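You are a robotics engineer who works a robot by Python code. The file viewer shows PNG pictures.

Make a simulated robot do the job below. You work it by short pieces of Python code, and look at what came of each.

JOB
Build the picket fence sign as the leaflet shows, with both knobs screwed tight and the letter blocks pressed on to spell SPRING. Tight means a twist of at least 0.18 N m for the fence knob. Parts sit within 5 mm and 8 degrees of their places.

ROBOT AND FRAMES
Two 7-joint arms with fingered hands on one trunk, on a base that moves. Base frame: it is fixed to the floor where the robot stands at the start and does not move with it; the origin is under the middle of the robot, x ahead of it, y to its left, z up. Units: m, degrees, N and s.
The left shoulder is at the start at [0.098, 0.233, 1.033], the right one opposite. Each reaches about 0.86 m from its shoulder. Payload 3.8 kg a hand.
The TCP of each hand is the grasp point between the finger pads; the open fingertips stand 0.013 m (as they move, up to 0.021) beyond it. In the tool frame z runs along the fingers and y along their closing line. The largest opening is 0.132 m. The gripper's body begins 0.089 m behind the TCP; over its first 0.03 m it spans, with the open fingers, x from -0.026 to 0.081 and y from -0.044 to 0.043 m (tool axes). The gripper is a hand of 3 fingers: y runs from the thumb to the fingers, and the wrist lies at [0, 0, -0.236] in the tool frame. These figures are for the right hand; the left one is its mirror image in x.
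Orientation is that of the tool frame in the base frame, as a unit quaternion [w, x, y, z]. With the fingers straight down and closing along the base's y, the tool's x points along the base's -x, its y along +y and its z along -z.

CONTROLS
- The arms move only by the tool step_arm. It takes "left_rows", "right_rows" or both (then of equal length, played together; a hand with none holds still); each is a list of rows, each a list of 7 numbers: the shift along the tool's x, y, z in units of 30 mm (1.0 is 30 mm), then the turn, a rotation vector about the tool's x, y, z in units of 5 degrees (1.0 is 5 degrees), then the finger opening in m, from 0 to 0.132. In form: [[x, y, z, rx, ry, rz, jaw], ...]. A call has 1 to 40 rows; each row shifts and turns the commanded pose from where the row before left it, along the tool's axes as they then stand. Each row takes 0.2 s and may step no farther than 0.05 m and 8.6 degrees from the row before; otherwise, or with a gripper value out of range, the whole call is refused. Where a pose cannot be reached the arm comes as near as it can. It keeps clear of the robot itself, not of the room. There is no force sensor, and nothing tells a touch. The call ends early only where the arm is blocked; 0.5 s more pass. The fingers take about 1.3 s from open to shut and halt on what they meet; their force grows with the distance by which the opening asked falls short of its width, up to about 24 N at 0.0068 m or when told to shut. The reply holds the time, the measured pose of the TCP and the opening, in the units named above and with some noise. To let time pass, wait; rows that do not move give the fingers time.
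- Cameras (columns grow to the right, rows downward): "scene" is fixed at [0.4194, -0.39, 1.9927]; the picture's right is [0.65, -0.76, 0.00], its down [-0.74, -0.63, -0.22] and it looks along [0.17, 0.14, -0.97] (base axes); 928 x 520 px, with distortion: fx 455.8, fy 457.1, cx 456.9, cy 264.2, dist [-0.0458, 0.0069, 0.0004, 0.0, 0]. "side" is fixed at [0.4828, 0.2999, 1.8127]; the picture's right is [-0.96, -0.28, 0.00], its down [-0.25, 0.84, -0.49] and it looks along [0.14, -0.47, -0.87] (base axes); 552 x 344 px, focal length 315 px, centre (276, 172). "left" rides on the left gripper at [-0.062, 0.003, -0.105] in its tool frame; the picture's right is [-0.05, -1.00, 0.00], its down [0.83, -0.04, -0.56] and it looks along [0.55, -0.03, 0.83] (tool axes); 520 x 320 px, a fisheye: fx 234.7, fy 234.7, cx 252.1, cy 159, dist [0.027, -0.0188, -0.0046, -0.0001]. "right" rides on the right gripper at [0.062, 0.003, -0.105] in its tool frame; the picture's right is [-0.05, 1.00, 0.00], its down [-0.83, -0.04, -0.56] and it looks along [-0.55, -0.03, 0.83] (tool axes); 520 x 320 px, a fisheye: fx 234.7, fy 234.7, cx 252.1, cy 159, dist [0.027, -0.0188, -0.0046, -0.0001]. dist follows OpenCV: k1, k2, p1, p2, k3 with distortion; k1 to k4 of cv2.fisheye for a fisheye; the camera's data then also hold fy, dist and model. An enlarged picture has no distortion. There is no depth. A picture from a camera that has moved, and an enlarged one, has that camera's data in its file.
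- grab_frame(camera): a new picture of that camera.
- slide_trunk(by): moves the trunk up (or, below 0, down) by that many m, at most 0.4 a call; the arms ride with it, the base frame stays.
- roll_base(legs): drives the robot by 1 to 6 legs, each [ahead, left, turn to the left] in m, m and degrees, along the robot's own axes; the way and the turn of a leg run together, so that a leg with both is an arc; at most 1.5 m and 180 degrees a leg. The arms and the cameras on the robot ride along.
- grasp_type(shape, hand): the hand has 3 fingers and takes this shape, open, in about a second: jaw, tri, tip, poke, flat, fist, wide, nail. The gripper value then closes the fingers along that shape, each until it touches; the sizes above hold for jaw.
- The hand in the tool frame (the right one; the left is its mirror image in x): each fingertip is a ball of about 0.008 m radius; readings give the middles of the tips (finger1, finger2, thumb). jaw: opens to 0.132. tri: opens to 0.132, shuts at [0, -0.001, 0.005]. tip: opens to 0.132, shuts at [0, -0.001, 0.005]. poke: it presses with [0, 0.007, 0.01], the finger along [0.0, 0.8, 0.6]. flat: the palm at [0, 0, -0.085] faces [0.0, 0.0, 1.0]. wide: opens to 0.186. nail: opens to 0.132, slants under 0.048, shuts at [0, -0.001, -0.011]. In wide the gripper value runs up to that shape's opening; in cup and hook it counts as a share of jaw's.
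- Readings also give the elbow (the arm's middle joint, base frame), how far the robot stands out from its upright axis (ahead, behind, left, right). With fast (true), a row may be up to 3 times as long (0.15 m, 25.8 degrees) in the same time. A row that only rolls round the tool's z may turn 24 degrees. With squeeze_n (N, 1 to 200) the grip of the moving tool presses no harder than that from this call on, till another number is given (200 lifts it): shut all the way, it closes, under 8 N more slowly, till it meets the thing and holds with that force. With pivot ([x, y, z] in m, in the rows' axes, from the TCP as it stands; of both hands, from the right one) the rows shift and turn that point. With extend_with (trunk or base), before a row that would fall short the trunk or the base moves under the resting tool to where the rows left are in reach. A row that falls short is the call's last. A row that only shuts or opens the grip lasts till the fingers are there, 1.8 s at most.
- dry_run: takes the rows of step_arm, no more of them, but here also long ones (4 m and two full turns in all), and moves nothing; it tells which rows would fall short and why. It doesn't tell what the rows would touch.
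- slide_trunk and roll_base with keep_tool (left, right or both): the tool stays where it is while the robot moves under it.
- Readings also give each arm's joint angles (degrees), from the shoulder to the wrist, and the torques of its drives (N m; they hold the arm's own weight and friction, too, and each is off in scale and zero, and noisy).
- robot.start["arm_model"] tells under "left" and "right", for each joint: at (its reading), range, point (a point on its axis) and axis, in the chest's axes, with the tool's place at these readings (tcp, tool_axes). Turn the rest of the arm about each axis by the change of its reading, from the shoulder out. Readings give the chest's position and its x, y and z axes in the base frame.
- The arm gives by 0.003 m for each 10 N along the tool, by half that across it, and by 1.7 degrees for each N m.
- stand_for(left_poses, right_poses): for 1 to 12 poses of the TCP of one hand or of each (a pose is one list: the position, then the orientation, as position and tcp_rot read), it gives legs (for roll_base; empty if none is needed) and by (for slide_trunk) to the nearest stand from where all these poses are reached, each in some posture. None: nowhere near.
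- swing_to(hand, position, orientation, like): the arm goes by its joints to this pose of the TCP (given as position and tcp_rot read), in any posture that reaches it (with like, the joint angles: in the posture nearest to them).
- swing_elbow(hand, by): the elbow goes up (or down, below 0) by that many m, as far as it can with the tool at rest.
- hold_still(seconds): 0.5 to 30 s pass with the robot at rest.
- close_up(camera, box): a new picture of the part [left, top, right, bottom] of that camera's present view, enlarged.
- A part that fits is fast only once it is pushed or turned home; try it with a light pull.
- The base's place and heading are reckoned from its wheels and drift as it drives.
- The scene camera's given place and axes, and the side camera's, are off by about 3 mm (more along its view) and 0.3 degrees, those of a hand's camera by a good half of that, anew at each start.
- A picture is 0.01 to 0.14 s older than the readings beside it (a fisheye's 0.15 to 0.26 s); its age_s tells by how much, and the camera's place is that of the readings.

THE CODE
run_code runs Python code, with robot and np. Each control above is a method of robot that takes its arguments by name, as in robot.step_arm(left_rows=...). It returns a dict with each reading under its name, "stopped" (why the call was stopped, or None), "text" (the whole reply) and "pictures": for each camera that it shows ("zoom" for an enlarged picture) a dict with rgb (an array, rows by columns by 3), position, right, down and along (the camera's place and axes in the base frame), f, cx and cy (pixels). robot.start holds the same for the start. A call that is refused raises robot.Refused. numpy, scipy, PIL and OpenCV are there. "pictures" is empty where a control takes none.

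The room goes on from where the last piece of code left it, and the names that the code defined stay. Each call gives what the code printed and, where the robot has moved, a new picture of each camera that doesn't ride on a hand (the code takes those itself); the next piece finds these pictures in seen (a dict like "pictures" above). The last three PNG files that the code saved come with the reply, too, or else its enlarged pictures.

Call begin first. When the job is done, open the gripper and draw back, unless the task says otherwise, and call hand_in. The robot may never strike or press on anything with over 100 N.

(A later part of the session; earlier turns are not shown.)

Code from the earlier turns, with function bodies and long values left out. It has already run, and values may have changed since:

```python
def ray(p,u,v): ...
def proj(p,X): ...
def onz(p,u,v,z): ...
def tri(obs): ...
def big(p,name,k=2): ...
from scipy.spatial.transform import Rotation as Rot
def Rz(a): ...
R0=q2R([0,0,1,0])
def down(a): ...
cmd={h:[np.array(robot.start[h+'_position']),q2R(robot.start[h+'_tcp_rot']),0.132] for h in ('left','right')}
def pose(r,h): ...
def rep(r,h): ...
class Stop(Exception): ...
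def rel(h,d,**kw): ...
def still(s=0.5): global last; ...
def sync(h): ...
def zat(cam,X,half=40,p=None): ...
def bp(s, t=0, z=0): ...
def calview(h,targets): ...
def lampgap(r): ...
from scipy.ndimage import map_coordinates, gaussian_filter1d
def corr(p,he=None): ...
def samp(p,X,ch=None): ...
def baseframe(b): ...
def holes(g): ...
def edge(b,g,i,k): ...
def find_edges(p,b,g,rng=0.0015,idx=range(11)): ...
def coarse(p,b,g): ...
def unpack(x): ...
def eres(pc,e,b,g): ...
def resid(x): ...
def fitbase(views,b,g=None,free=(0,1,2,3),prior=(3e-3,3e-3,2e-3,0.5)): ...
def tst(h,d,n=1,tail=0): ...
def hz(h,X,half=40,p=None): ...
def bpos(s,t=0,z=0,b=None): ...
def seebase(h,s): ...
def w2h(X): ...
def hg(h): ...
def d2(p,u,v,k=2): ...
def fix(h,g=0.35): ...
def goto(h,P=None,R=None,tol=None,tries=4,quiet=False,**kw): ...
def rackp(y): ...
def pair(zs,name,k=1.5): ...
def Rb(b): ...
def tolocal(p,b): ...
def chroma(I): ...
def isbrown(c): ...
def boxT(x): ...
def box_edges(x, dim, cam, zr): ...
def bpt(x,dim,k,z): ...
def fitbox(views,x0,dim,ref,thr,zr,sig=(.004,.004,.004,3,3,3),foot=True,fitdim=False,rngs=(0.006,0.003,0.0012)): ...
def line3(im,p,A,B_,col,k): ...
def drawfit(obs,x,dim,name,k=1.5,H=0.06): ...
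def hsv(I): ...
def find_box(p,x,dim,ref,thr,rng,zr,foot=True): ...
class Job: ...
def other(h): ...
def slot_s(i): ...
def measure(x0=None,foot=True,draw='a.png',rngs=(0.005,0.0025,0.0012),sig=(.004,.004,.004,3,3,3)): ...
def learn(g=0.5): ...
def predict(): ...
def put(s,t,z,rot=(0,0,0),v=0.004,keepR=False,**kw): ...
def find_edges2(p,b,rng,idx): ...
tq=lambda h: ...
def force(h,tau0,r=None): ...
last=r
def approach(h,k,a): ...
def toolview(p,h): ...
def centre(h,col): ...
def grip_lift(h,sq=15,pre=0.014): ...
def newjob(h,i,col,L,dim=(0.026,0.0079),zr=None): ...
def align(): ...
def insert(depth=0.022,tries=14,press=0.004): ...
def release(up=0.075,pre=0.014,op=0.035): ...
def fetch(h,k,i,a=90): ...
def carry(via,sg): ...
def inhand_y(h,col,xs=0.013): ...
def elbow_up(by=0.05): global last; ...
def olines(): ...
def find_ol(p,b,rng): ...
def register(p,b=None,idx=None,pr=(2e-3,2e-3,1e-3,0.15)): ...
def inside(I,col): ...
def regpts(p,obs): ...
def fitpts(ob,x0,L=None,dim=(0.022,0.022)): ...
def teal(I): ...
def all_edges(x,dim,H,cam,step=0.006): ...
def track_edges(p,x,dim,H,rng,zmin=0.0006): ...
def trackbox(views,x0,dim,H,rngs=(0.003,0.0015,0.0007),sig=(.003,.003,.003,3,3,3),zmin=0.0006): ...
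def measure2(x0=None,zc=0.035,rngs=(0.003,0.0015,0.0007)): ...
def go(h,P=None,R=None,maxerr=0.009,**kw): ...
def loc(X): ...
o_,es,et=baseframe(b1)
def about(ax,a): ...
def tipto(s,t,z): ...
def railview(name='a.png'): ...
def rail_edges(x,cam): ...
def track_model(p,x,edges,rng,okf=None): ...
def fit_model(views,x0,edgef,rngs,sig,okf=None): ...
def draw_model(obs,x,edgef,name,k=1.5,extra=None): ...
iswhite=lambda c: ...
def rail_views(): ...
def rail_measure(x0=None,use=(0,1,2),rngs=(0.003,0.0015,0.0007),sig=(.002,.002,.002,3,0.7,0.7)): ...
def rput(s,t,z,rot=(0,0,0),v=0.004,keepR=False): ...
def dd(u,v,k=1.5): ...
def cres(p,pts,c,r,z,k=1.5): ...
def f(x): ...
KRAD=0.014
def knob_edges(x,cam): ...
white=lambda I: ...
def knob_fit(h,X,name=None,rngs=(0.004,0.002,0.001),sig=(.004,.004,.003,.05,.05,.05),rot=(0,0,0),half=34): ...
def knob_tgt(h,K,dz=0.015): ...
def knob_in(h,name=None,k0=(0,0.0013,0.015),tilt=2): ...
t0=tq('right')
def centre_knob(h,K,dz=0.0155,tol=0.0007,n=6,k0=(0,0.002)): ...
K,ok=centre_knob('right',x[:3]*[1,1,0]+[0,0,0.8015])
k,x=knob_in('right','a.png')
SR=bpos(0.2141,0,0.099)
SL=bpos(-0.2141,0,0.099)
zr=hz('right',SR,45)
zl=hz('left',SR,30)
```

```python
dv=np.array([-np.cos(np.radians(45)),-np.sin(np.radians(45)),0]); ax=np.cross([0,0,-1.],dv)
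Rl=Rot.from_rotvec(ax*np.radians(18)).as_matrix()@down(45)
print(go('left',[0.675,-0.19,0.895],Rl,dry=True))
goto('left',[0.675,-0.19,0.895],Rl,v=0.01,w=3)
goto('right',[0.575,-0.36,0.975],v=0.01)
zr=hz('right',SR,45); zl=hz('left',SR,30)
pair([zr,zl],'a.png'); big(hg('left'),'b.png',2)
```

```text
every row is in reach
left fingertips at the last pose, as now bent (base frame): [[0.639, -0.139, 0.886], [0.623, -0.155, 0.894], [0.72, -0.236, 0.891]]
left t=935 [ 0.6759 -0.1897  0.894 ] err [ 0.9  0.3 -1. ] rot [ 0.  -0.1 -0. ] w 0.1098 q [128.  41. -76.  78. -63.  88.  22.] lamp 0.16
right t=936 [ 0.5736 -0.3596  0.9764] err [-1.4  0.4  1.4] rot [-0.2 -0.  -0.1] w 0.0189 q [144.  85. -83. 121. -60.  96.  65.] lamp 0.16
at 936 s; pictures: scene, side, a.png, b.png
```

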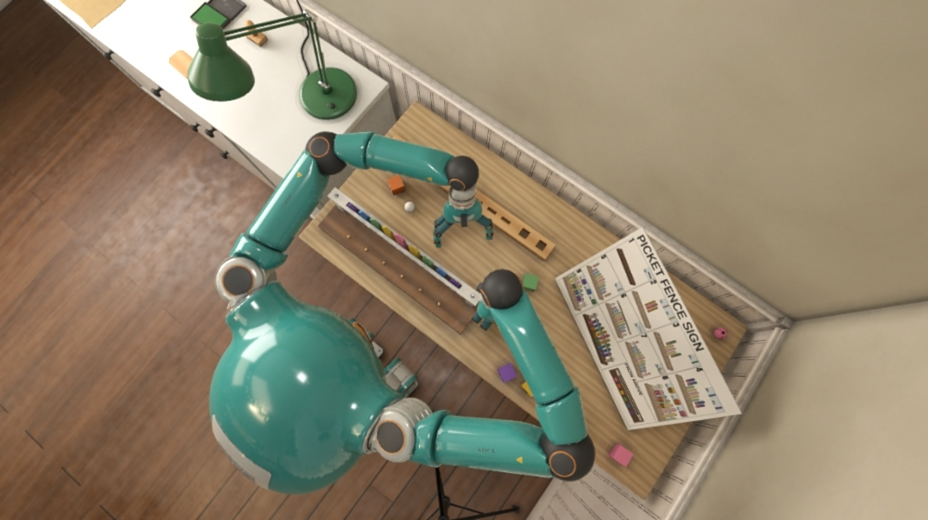

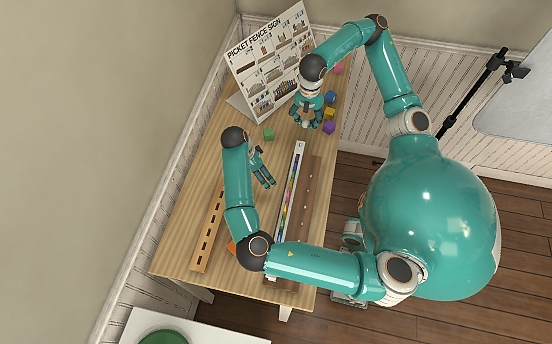

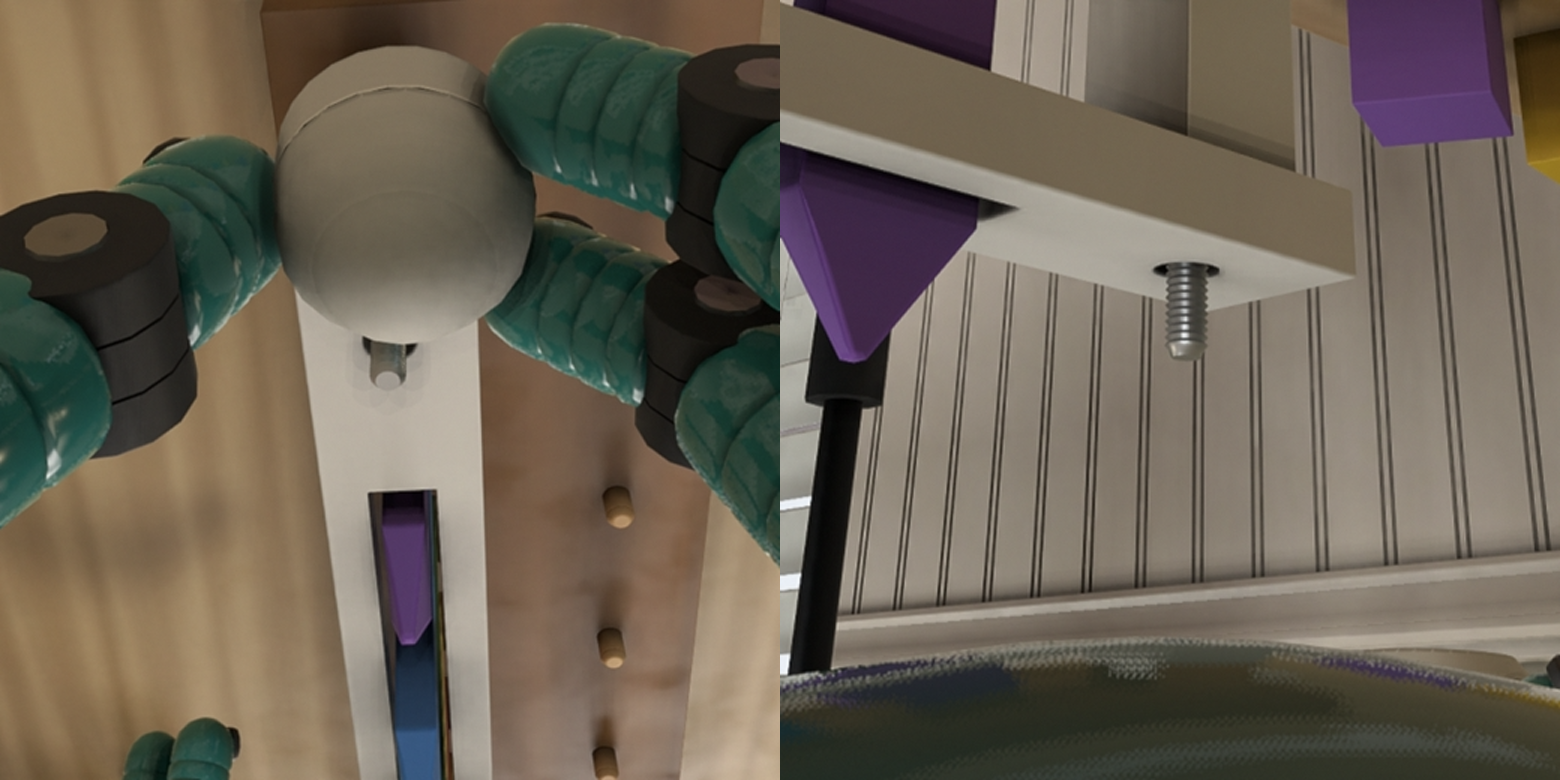

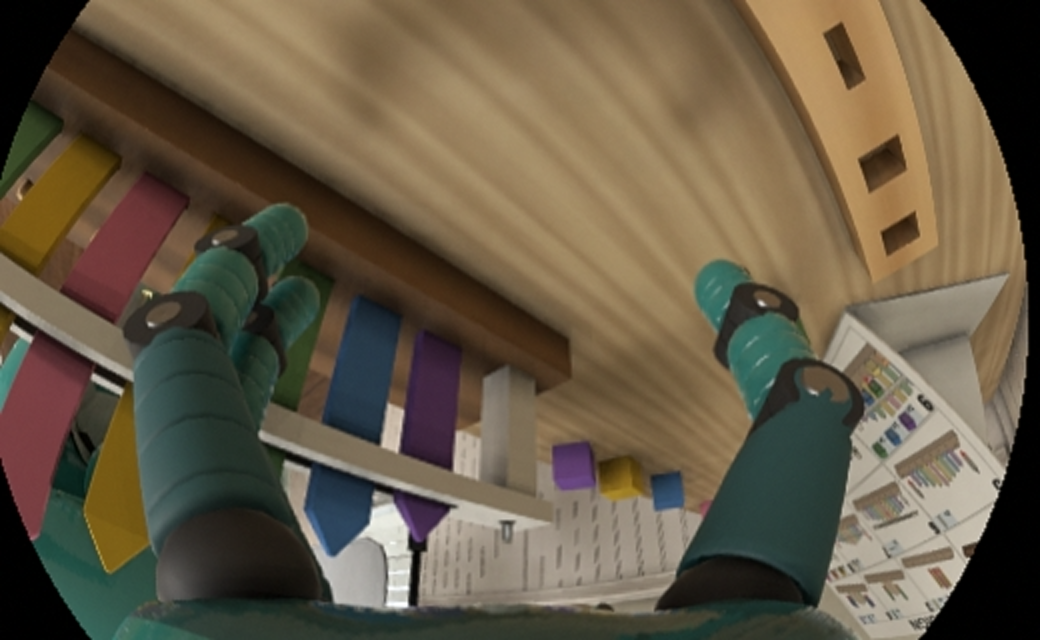

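```python
T,rs=tri([(zr,*dd(388,379)),(zl,*dd(407,356))]); print(T,rs)
Hc=onz(zl,*dd(406.5,269),0.9187); print('hole by left',Hc)
print('right only',onz(zr,*dd(388,379),0.9317))
ZL0=zl; STUD_L=ray(zl,*dd(407,356))
goto('right',[0.574,-0.32,0.985],down(183),v=0.01,w=8)
goto('right',[T[0],T[1],0.975],down(273.3),v=0.01,w=8)
goto('right',[T[0],T[1],0.956],v=0.005)
zr=hz('right',SR,45); zl=hz('left',SR,30)
pair([zr,zl],'a.png'); k,x=knob_in('right','b.png')
```

```text
[ 0.5749 -0.3052  0.9301] [0.000836080452989756, 0.000836080452989698]
hole by left [ 0.5757 -0.3054  0.9187]
right only [ 0.5743 -0.3057  0.9317]
right t=939 [ 0.5739 -0.3205  0.9862] err [-0.1 -0.5  1.2] rot [0.1 0.2 0.1] w 0.0189 q [138.  78. -74. 119. -60.  99. -19.] lamp 0.16
right t=943 [ 0.5751 -0.307   0.9748] err [ 0.2 -1.8 -0.2] rot [0.2 0.  0.1] w 0.0189 q [ 129.   73.  -63.  119.  -64.  102. -104.] lamp 0.16
right t=944 [ 0.5755 -0.3026  0.9557] err [ 0.6  2.6 -0.3] rot [0.1 0.  0.1] w 0.0189 q [ 126.   73.  -63.  121.  -66.  100. -103.] lamp 0.16
knob in tool [-0.6  3.  14.6] tilt [0.5 1.5] res 0.036 23
at 944 s; pictures: scene, side, a.png, b.png
```

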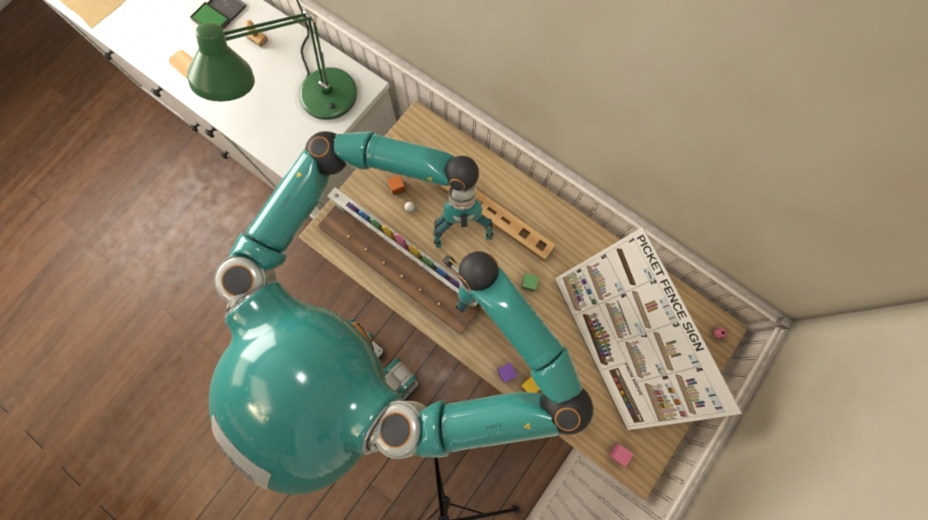

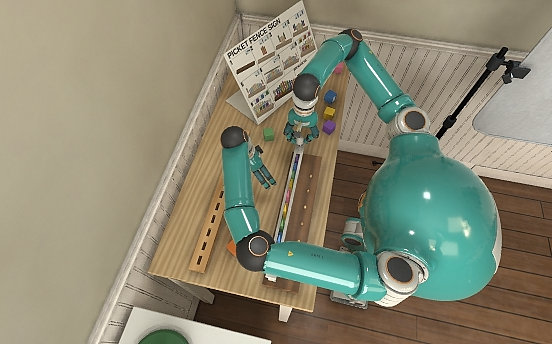

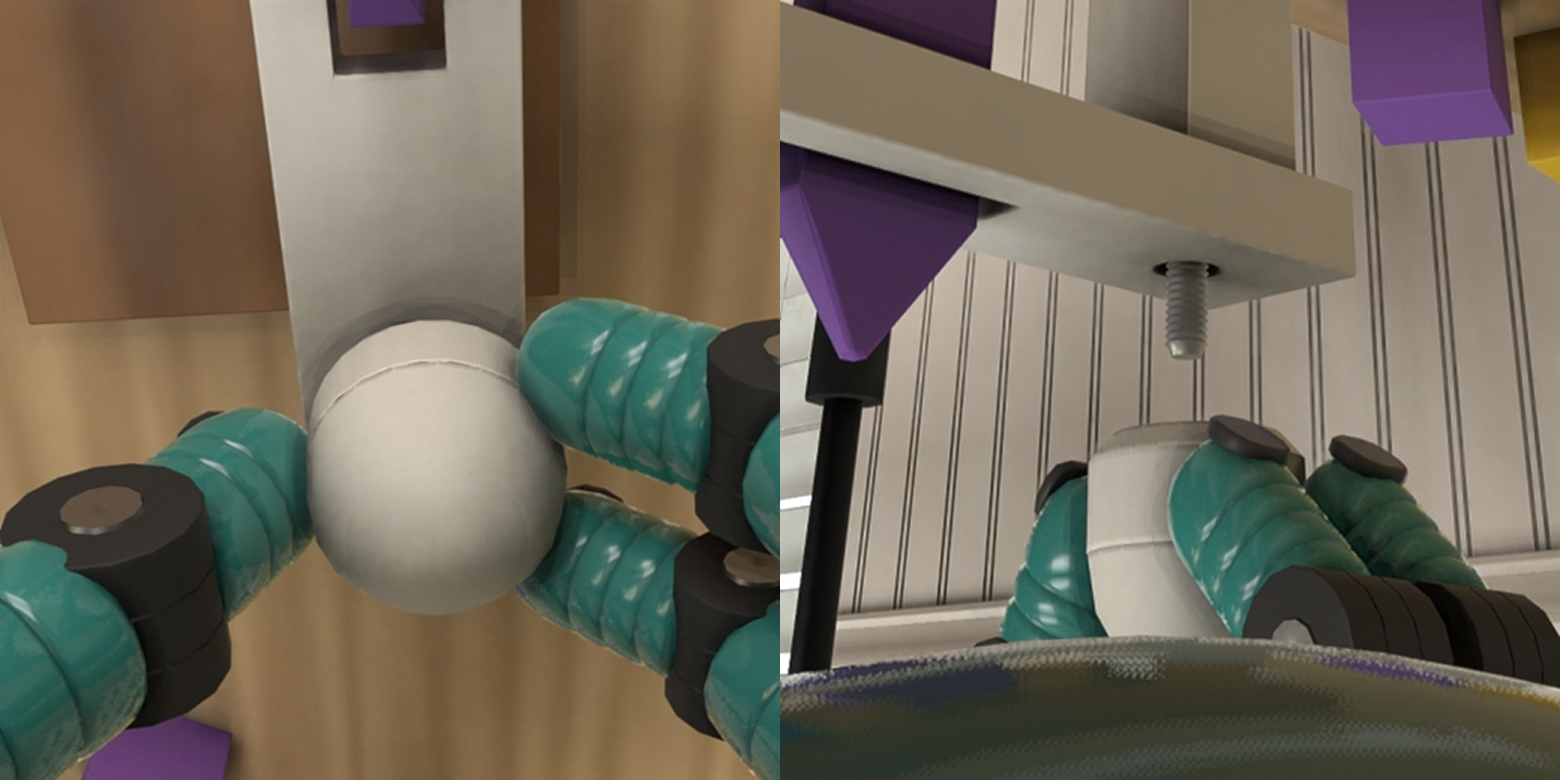

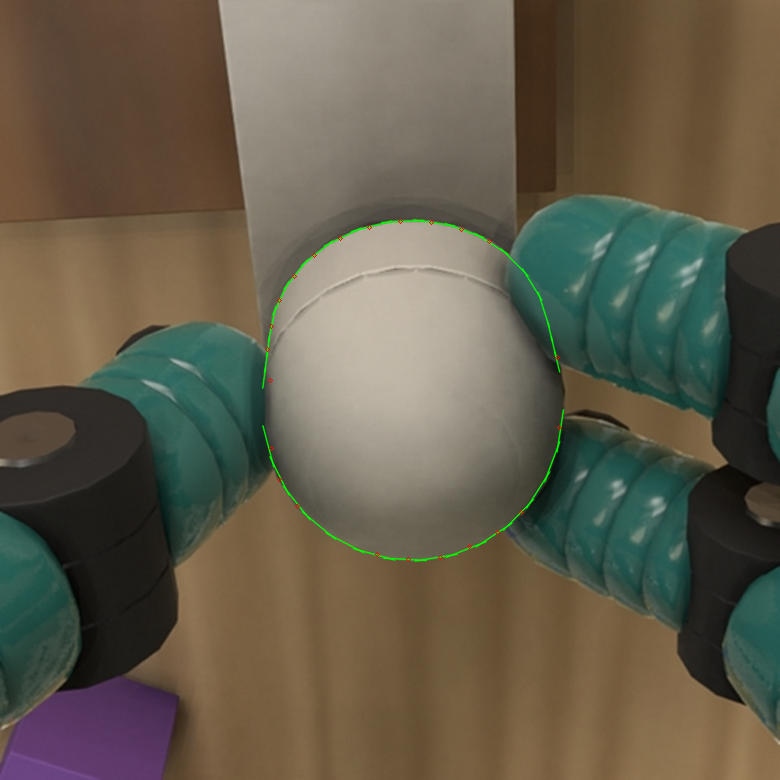

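```python
ZR=0.9187
def rail_t(z,S,srange):
    # centre line of the rail top in this hand's frame: t offset from S
    def E(x,cam): return [(np.array([s,sg*RW/2,0.]),np.array([1.,0,0])) for s in srange for sg in (-1,1)]
    x,obs,m=fit_model([z],[S[0],S[1],ZR,0,0,3.31-90],E,(0.003,0.001),(.003,.003,.001,.01,.01,.5),None)
    return x,obs,E
a=[onz(zr,*dd(u,v),ZR) for u,v in ((256,50),(290,320),(522,50),(524,300))]
print([loc(X).round(4) for X in a]); RW=np.mean([loc(a[2])[1]-loc(a[0])[1],loc(a[3])[1]-loc(a[1])[1]]); print(RW)
print('slot end',loc(onz(zr,*dd(390,71),ZR)))
P,R=pose(last,'right'); print('knob local',loc(x[:3]),'T local',loc(T))
o,d=STUD_L; n=np.cross(d,[0,0,1.]); n/=np.linalg.norm(n); print(n)
for u in (307,525):
    o2,d2_=ray(zl,*dd(u,480)); X=o2+d2_*np.linalg.norm((T-o2)[:2])/np.linalg.norm(d2_[:2]); print(u,(X-T)@n*1e3-(o-T)@n*1e3,X[2])
```

```text
[array([ 0.1751, -0.013 ,  0.087 ]), array([ 0.2076, -0.0133,  0.087 ]), array([0.1769, 0.0171, 0.087 ]), array([0.2067, 0.0168, 0.087 ])]
0.03010629564198496
slot end [0.1782 0.002  0.087 ]
knob local [0.2133 0.0047 0.1094] T local [0.2153 0.001  0.0984]
[-0.7405  0.672   0.    ]
307 13.215220316070914 0.9446945063020038
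525 -15.435807644255302 0.9445586931322797
at 944 s; pictures: none, as the robot has not moved
```

```python
RW=0.0301
def side_edge(z,S,ray0,zs,sg,rng=0.004):
    # lateral place (along n) of the knob's silhouette on side sg, seen by the observer
    o,d=ray0; n=np.cross(d,[0,0,1.]); n/=np.linalg.norm(n); S0=o+d*np.linalg.norm((S-o)[:2])/np.linalg.norm(d[:2]); out=[]
    for zz in zs:
        ds=np.arange(-rng,rng,0.00004); X=np.array([S0[0],S0[1],zz])+np.outer(sg*KRAD+ds,n); uv=proj(z,X)
        I=np.stack([map_coordinates(z['rgb'][...,c].astype(float),[uv[:,1],uv[:,0]],order=1) for c in range(3)],-1)
        g=np.linalg.norm(gaussian_filter1d(I,3,axis=0,order=1),axis=1); j=np.argmax(g); out.append(ds[j])
    return np.array(out),n
def knob_off(h,obs_h,S,ray0,sg,sgn_s,name='a.png'):
    k,x=knob_in(h,k0=(0,0.0027,0.015),tilt=0.5)
    zr=hz(h,S,45); xr,ob,E=rail_t(zr,S,-sgn_s*np.array([0.014,0.019,0.024,0.029,0.034]))
    dt=(x[:3]-xr[:3])@et
    zl=hz(obs_h,S,30); e,n=side_edge(zl,S,ray0,x[2]+np.array([0.004,0.006,0.008,0.010]),sg)
    dn=np.median(e); ds=(dn-dt*(n@et))/(n@es)
    print('rail n',len(ob[0][1]),'edge',(e*1e3).round(1),'=> ds %.1f dt %.1f mm, z %.4f'%(ds*1e3,dt*1e3,x[2]))
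    pair([zr,zl],name); return ds,dt
go('right',cmd['right'][0]+0.0012*es-0.0028*et+[0,0,-0.005],v=0.003,quiet=True); still(0.6)
ds,dt=knob_off('right','left',T,STUD_L,+1,+1)
```

```text
knob in tool [ 1.2  3.  14.9] tilt [-0.1  0.5] res 0.047 23
rail n 10 edge [0.3 0.2 0.2 0.2] => ds -0.3 dt 0.0 mm, z 0.9360
at 946 s; pictures: scene, side, a.png
```

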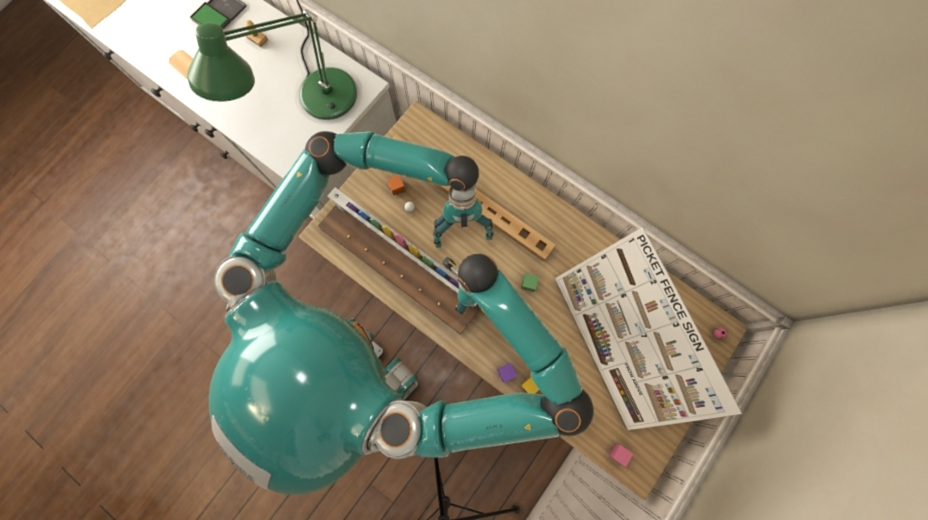

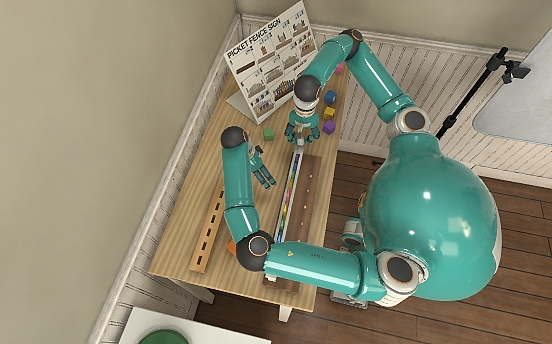

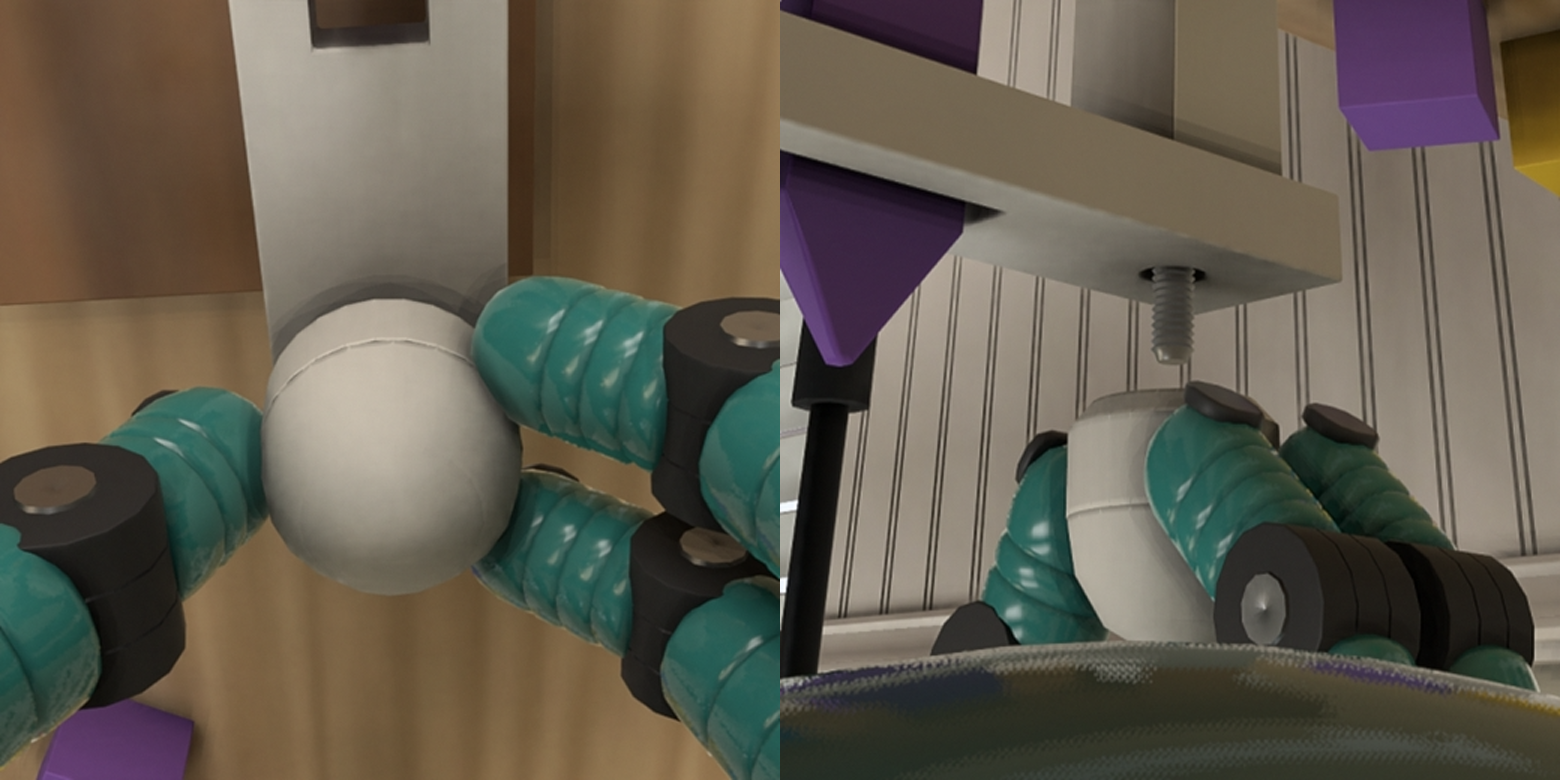

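```python
def tqa(h,n=4):
    A=[]
    for i in range(n): still(0.5); A.append(tq(h))
    return np.mean(A,0)
P0=cmd['right'][0].copy(); print(pose(last,'right')[0],P0)
rel('right',[0,0,-0.003],v=0.0015,quiet=True); still(0.5); t0=tqa('right',2)
for i in range(8):
    rel('right',[0,0,-0.0016],quiet=True); still(0.5); F=force('right',t0); P=pose(last,'right')[0]
    print(P,cmd['right'][0][2].round(4),F.round(1),last['right_gripper_width'])
    if F[2]<-2.5: break
ds,dt=knob_off('right','left',T,STUD_L,+1,+1)
```

```text
[ 0.5719 -0.3054  0.9509] [ 0.5724 -0.3057  0.9509]
[ 0.5728 -0.305   0.9464] 0.9463 [0.  0.2 0.5] 0.0188
[ 0.5725 -0.3043  0.9452] 0.9447 [-0.2  0.  -0.1] 0.0188
[ 0.5735 -0.3061  0.9429] 0.9431 [-0.1 -0.2 -0.3] 0.0188
[ 0.5727 -0.3067  0.9421] 0.9415 [ 0.  -0.3  0.1] 0.0188
[ 0.5722 -0.3066  0.9396] 0.9399 [-0.1 -0.1  0.4] 0.0188
[ 0.5726 -0.3065  0.939 ] 0.9383 [-0.2 -0.3  0.1] 0.0188
[ 0.572  -0.3058  0.9374] 0.9367 [-0.6 -0.5 -3.5] 0.0188
knob in tool [ 0.1  0.8 13.8] tilt [-0.2 -0. ] res 0.044 25
rail n 10 edge [0. 0. 0. 0.] => ds 0.1 dt -0.1 mm, z 0.9236
at 955 s; pictures: scene, side, a.png
```

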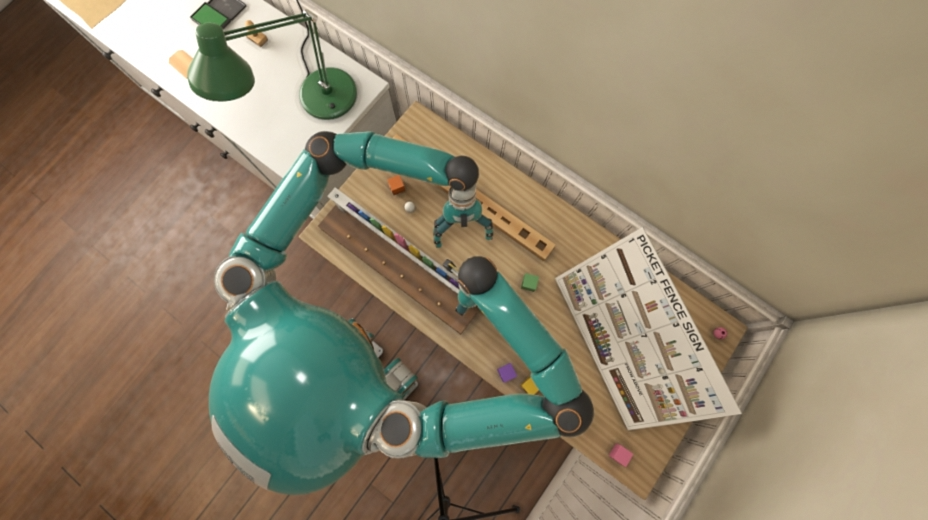

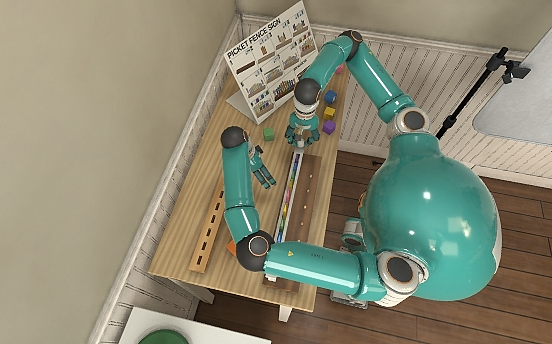

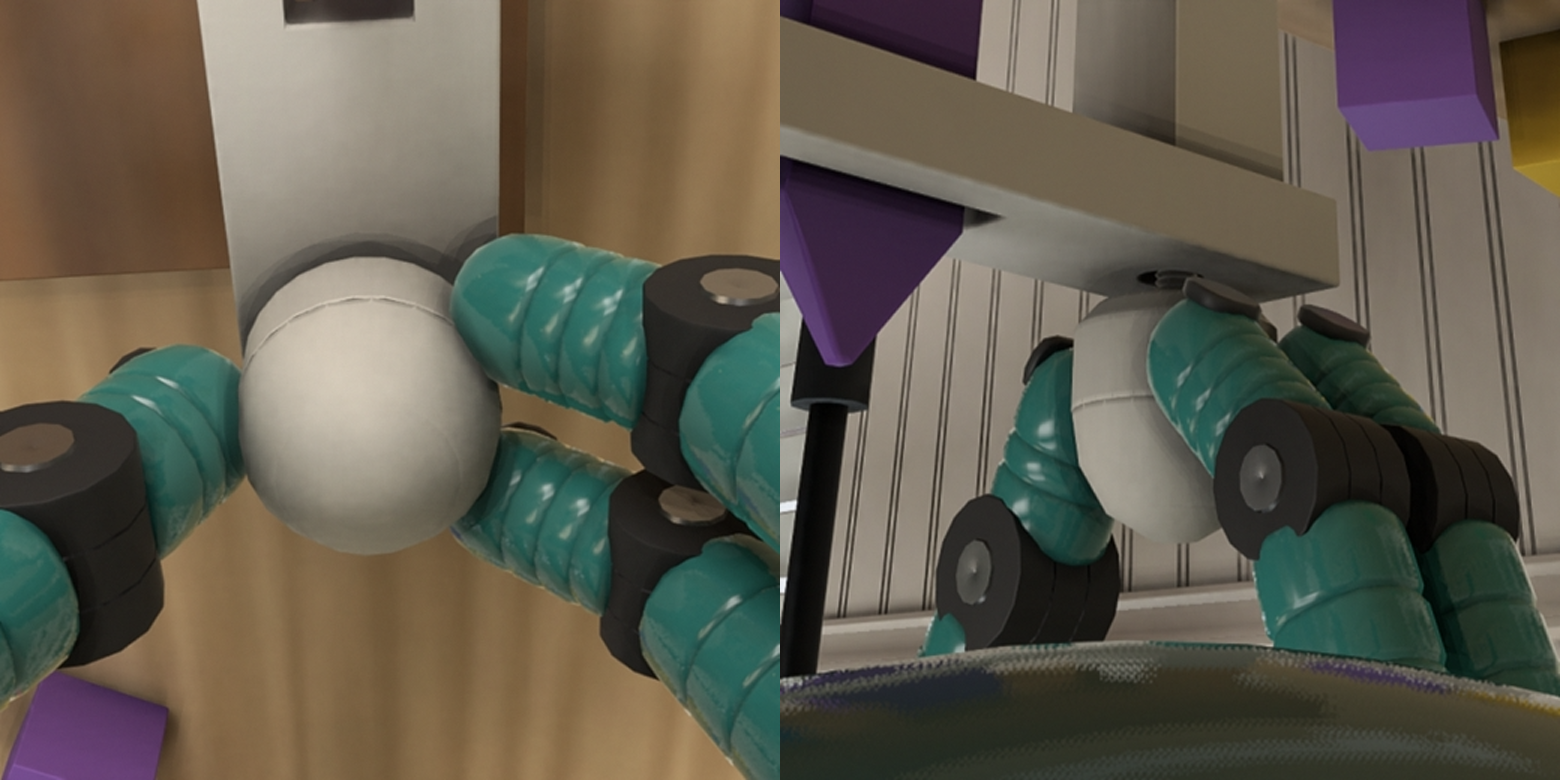

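```python
def turn(h,deg,A,dz=0.0,step=10,jaw=None,**kw):
    # turn the commanded pose about the vertical through A; deg>0 = clockwise from above
    global last
    P0,Ra,j0=cmd[h]; j=j0 if jaw is None else jaw; n=max(1,int(np.ceil(abs(deg)/step))); rows=[]; Pp,Rp=P0,Ra
    for i in range(1,n+1):
        Q=Rz(-deg*i/n); P=np.r_[A[:2],0]+Q@(P0-np.r_[A[:2],0])+[0,0,dz*i/n]; R=Q@Ra
        rows.append([*(Rp.T@(P-Pp)/0.03),*(np.degrees(Rot.from_matrix(Rp.T@R).as_rotvec())/5),j]); Pp,Rp=P,R
    rows=[[float(v) for v in r] for r in rows]
    r=robot.step_arm(**{h+'_rows':rows},**kw); last=r; cmd[h]=[Pp,Rp,j]
    Pm,Rm=pose(r,h)
    if r['stopped'] or np.linalg.norm(Pm-Pp)>0.006 or np.degrees(Rot.from_matrix(Rm@Rp.T).magnitude())>4:
        print(r['text'][:500]); sync(h); raise Stop('turn short')
def yaw(h):
    R=cmd[h][1]@R0.T; return np.degrees(np.arctan2(R[1,0],R[0,0]))%360
def log(h,t0):
    F=force(h,t0); print('a %.0f'%yaw(h),pose(last,h)[0],'cz %.4f'%cmd[h][0][2],'F',F.round(1),'t7 %.2f'%tq(h)[6],'j7',last[h+'_joint angles'][6],'w',last[h+'_gripper_width'],(np.array(last[h+'_fingertips'])[:,:2]*1e3).round(1).tolist())
AX=cmd['right'][0]+cmd['right'][1]@[0,0.002,0]; print(AX,t0)
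ims=[hz('left',T,22)]
for i in range(3):
    turn('right',30,AX,dz=-0.0001,step=6); still(0.5); log('right',t0)
ims.append(hz('left',T,22)); pair(ims,'a.png')
```

```text
[ 0.5744 -0.3055  0.9367] [ 7.45   1.965  8.73  -2.79  -0.015 -0.095  0.005]
a 243 [ 0.5719 -0.3054  0.9371] cz 0.9366 F [ 0.2 -1.  -4.4] t7 0.03 j7 -73.6 w 0.0189 [[11.5, 17.7], [-11.9, 16.2], [0.3, -18.9]]
a 213 [ 0.5721 -0.3038  0.9367] cz 0.9365 F [ 0.1 -0.8 -6.2] t7 0.06 j7 -43.7 w 0.0189 [[11.5, 17.7], [-11.9, 16.2], [0.3, -18.9]]
a 183 [ 0.5723 -0.3044  0.9381] cz 0.9364 F [ 0.3 -1.5 -3.9] t7 0.06 j7 -14.7 w 0.019 [[11.5, 17.7], [-11.9, 16.2], [0.3, -18.9]]
at 960 s; pictures: scene, side, a.png
```

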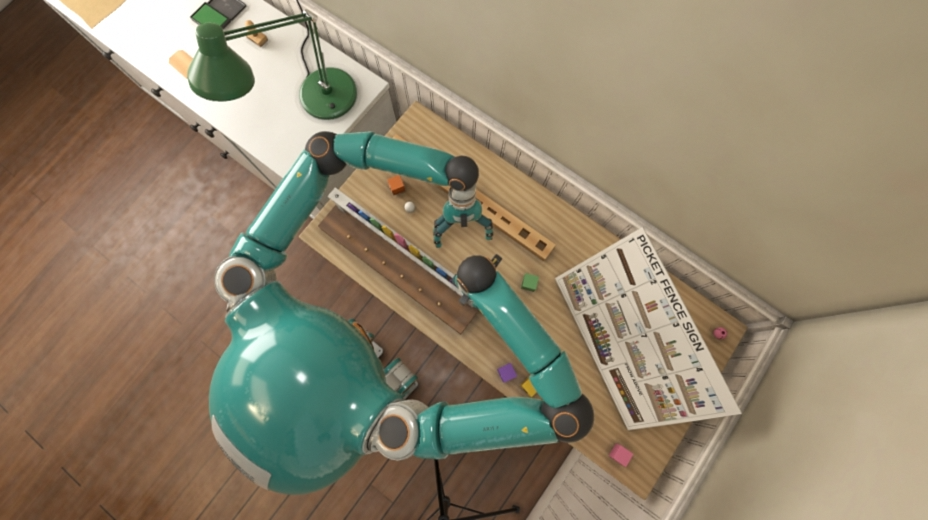

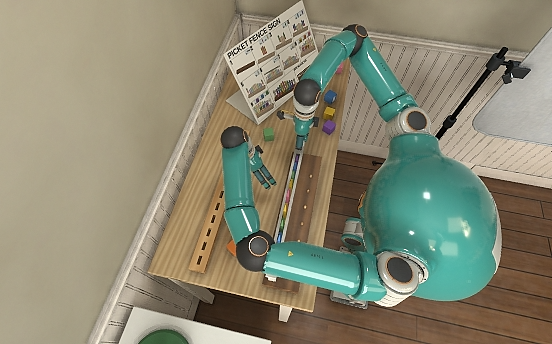

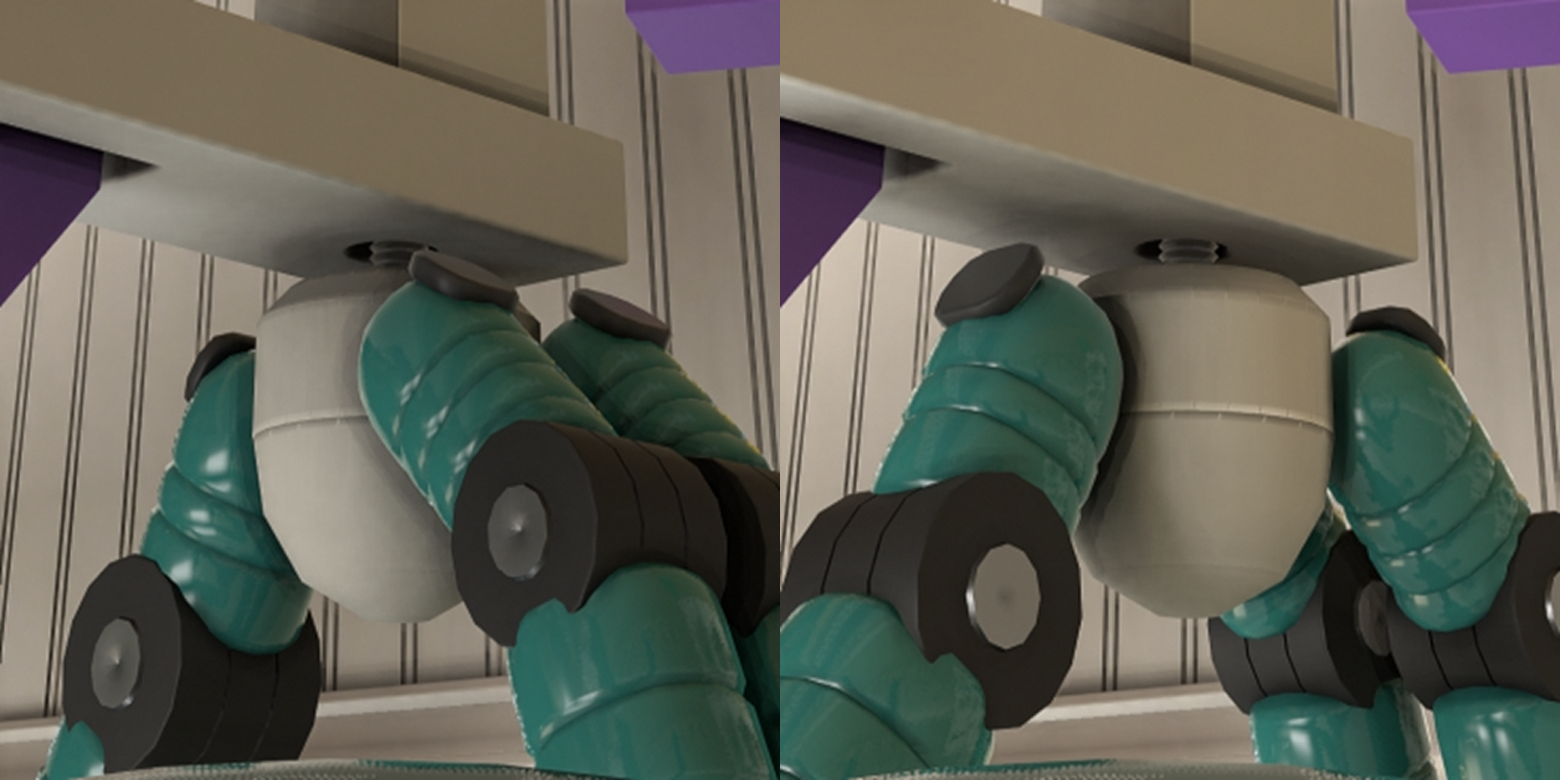

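```python
def ktop(oh,S,ray0,zg,name=None):
    z=hz(oh,S,22); o,d=ray0; n=np.cross(d,[0,0,1.]); n/=np.linalg.norm(n); S0=o+d*np.linalg.norm((S-o)[:2])/np.linalg.norm(d[:2]); out=[]
    for q in (-0.001,0,0.001):
        zs=np.arange(zg-0.005,zg+0.003,0.00004); X=np.c_[np.tile(S0[:2]+q*n[:2],(len(zs),1)),zs]; uv=proj(z,X)
        I=np.stack([map_coordinates(z['rgb'][...,c].astype(float),[uv[:,1],uv[:,0]],order=1) for c in range(3)],-1)
        out.append(zs[np.argmax(np.linalg.norm(gaussian_filter1d(I,3,axis=0,order=1),axis=1))])
    return float(np.median(out)),z
zt,_=ktop('left',T,STUD_L,0.953); print(zt)
for i in range(4):
    turn('right',44,AX,dz=-0.00005,step=8); still(0.5); log('right',t0)
zt,z=ktop('left',T,STUD_L,zt); print(zt); pair([ims[-1],z],'a.png')
```

```text
0.9508000000000028
a 139 [ 0.576  -0.3043  0.9381] cz 0.9363 F [ 0.6 -0.9 -4.7] t7 0.04 j7 27.8 w 0.019 [[11.5, 17.7], [-11.9, 16.2], [0.3, -18.9]]
a 95 [ 0.576  -0.3059  0.9375] cz 0.9363 F [ 0.2 -1.3 -4.2] t7 0.06 j7 71.0 w 0.019 [[11.5, 17.7], [-11.9, 16.2], [0.3, -18.9]]
a 51 [ 0.5762 -0.3069  0.9374] cz 0.9362 F [ 0.2 -0.8 -3.4] t7 0.01 j7 113.0 w 0.0189 [[11.5, 17.7], [-11.9, 16.2], [0.3, -18.9]]
a 7 [ 0.5752 -0.3086  0.9379] cz 0.9362 F [ 0.1 -0.8 -1.6] t7 0.02 j7 156.0 w 0.0189 [[11.5, 17.7], [-11.9, 16.2], [0.3, -18.9]]
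0.9504800000000074
at 969 s; pictures: scene, side, a.png
```

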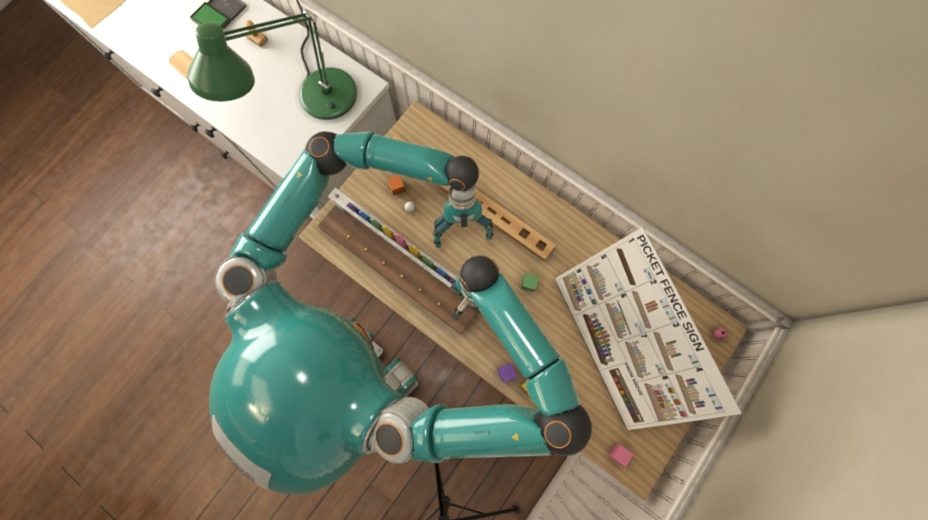

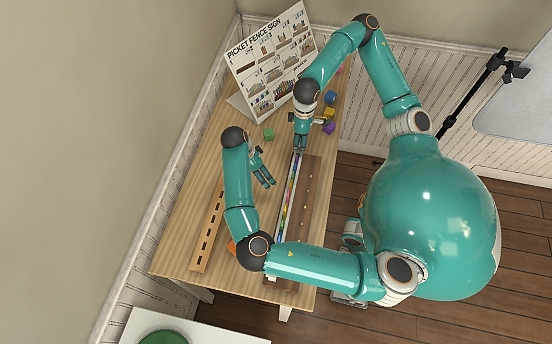

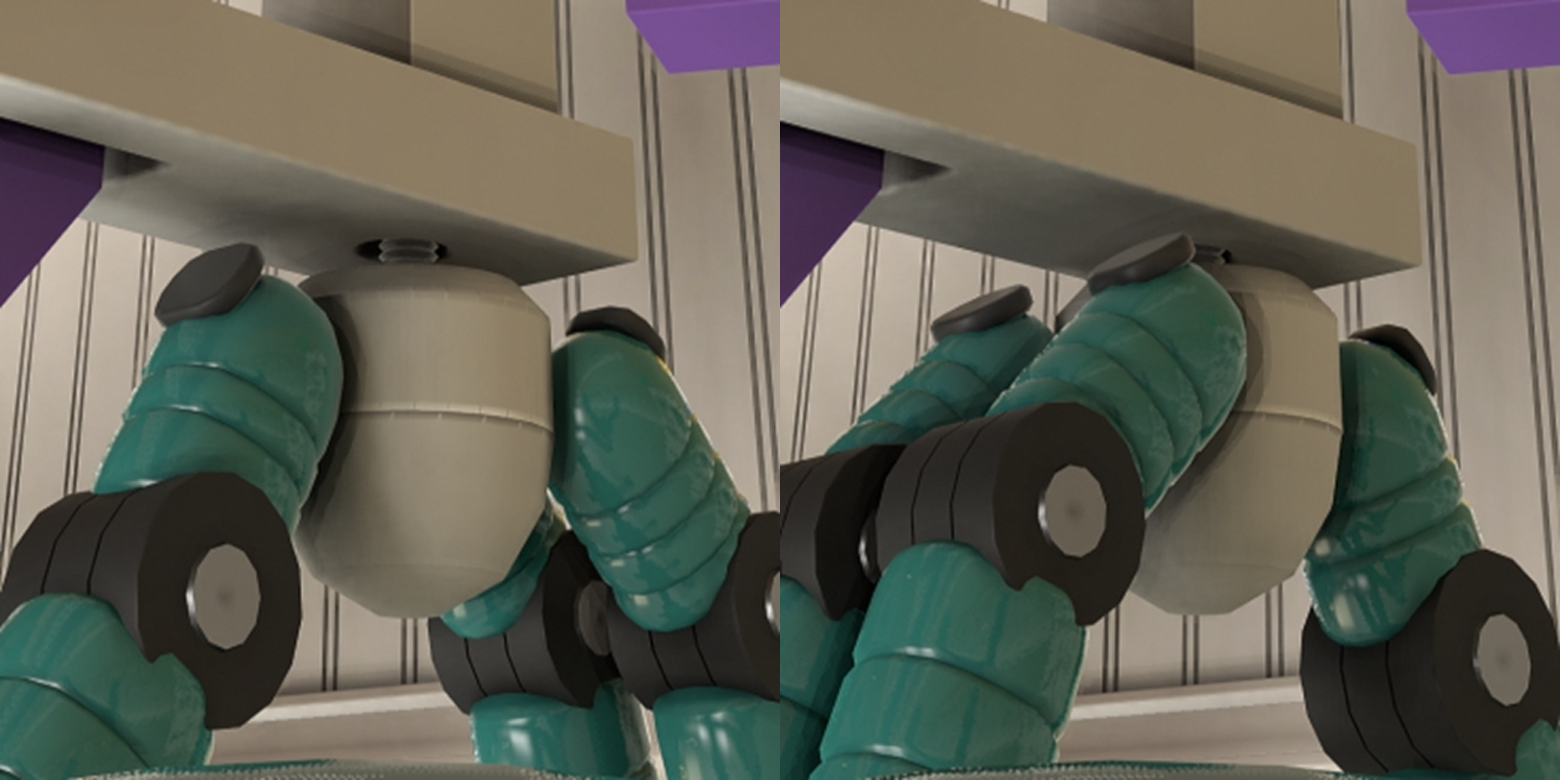

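```python
def axis_now(h): return cmd[h][0]+cmd[h][1]@[0,0.002,0]
def wind_back(h,j7to=150):
    go(h,jaw=0.036,quiet=True); rel(h,[0,0,0.002],quiet=True); still(0.5); fix(h,0.7)
    j7=last[h+'_joint angles'][6]; deg=(j7+j7to) if h=='right' else (j7to-j7)
    for part in range(2): turn(h,-deg/2,axis_now(h),step=15)
    still(0.5); print('wound back a %.0f j7'%yaw(h),last[h+'_joint angles'][6])
def regrip(h,K,dz,sq):
    K,ok=centre_knob(h,K,dz=dz,tol=0.001,n=5)
    go(h,jaw=0.026,quiet=True); go(h,jaw=0.0,squeeze_n=sq,quiet=True); still(0.5); return K
wind_back('right',150)
K=np.array([0.5745,-0.3055,0.9230])
x,n=knob_fit('right',K,'a.png')
```

```text
wound back a 313 j7 -142.5
knob [ 0.5744 -0.3071  0.9234  0.0117 -0.0156  0.    ] res 0.057 n 29
at 977 s; pictures: scene, side, a.png
```

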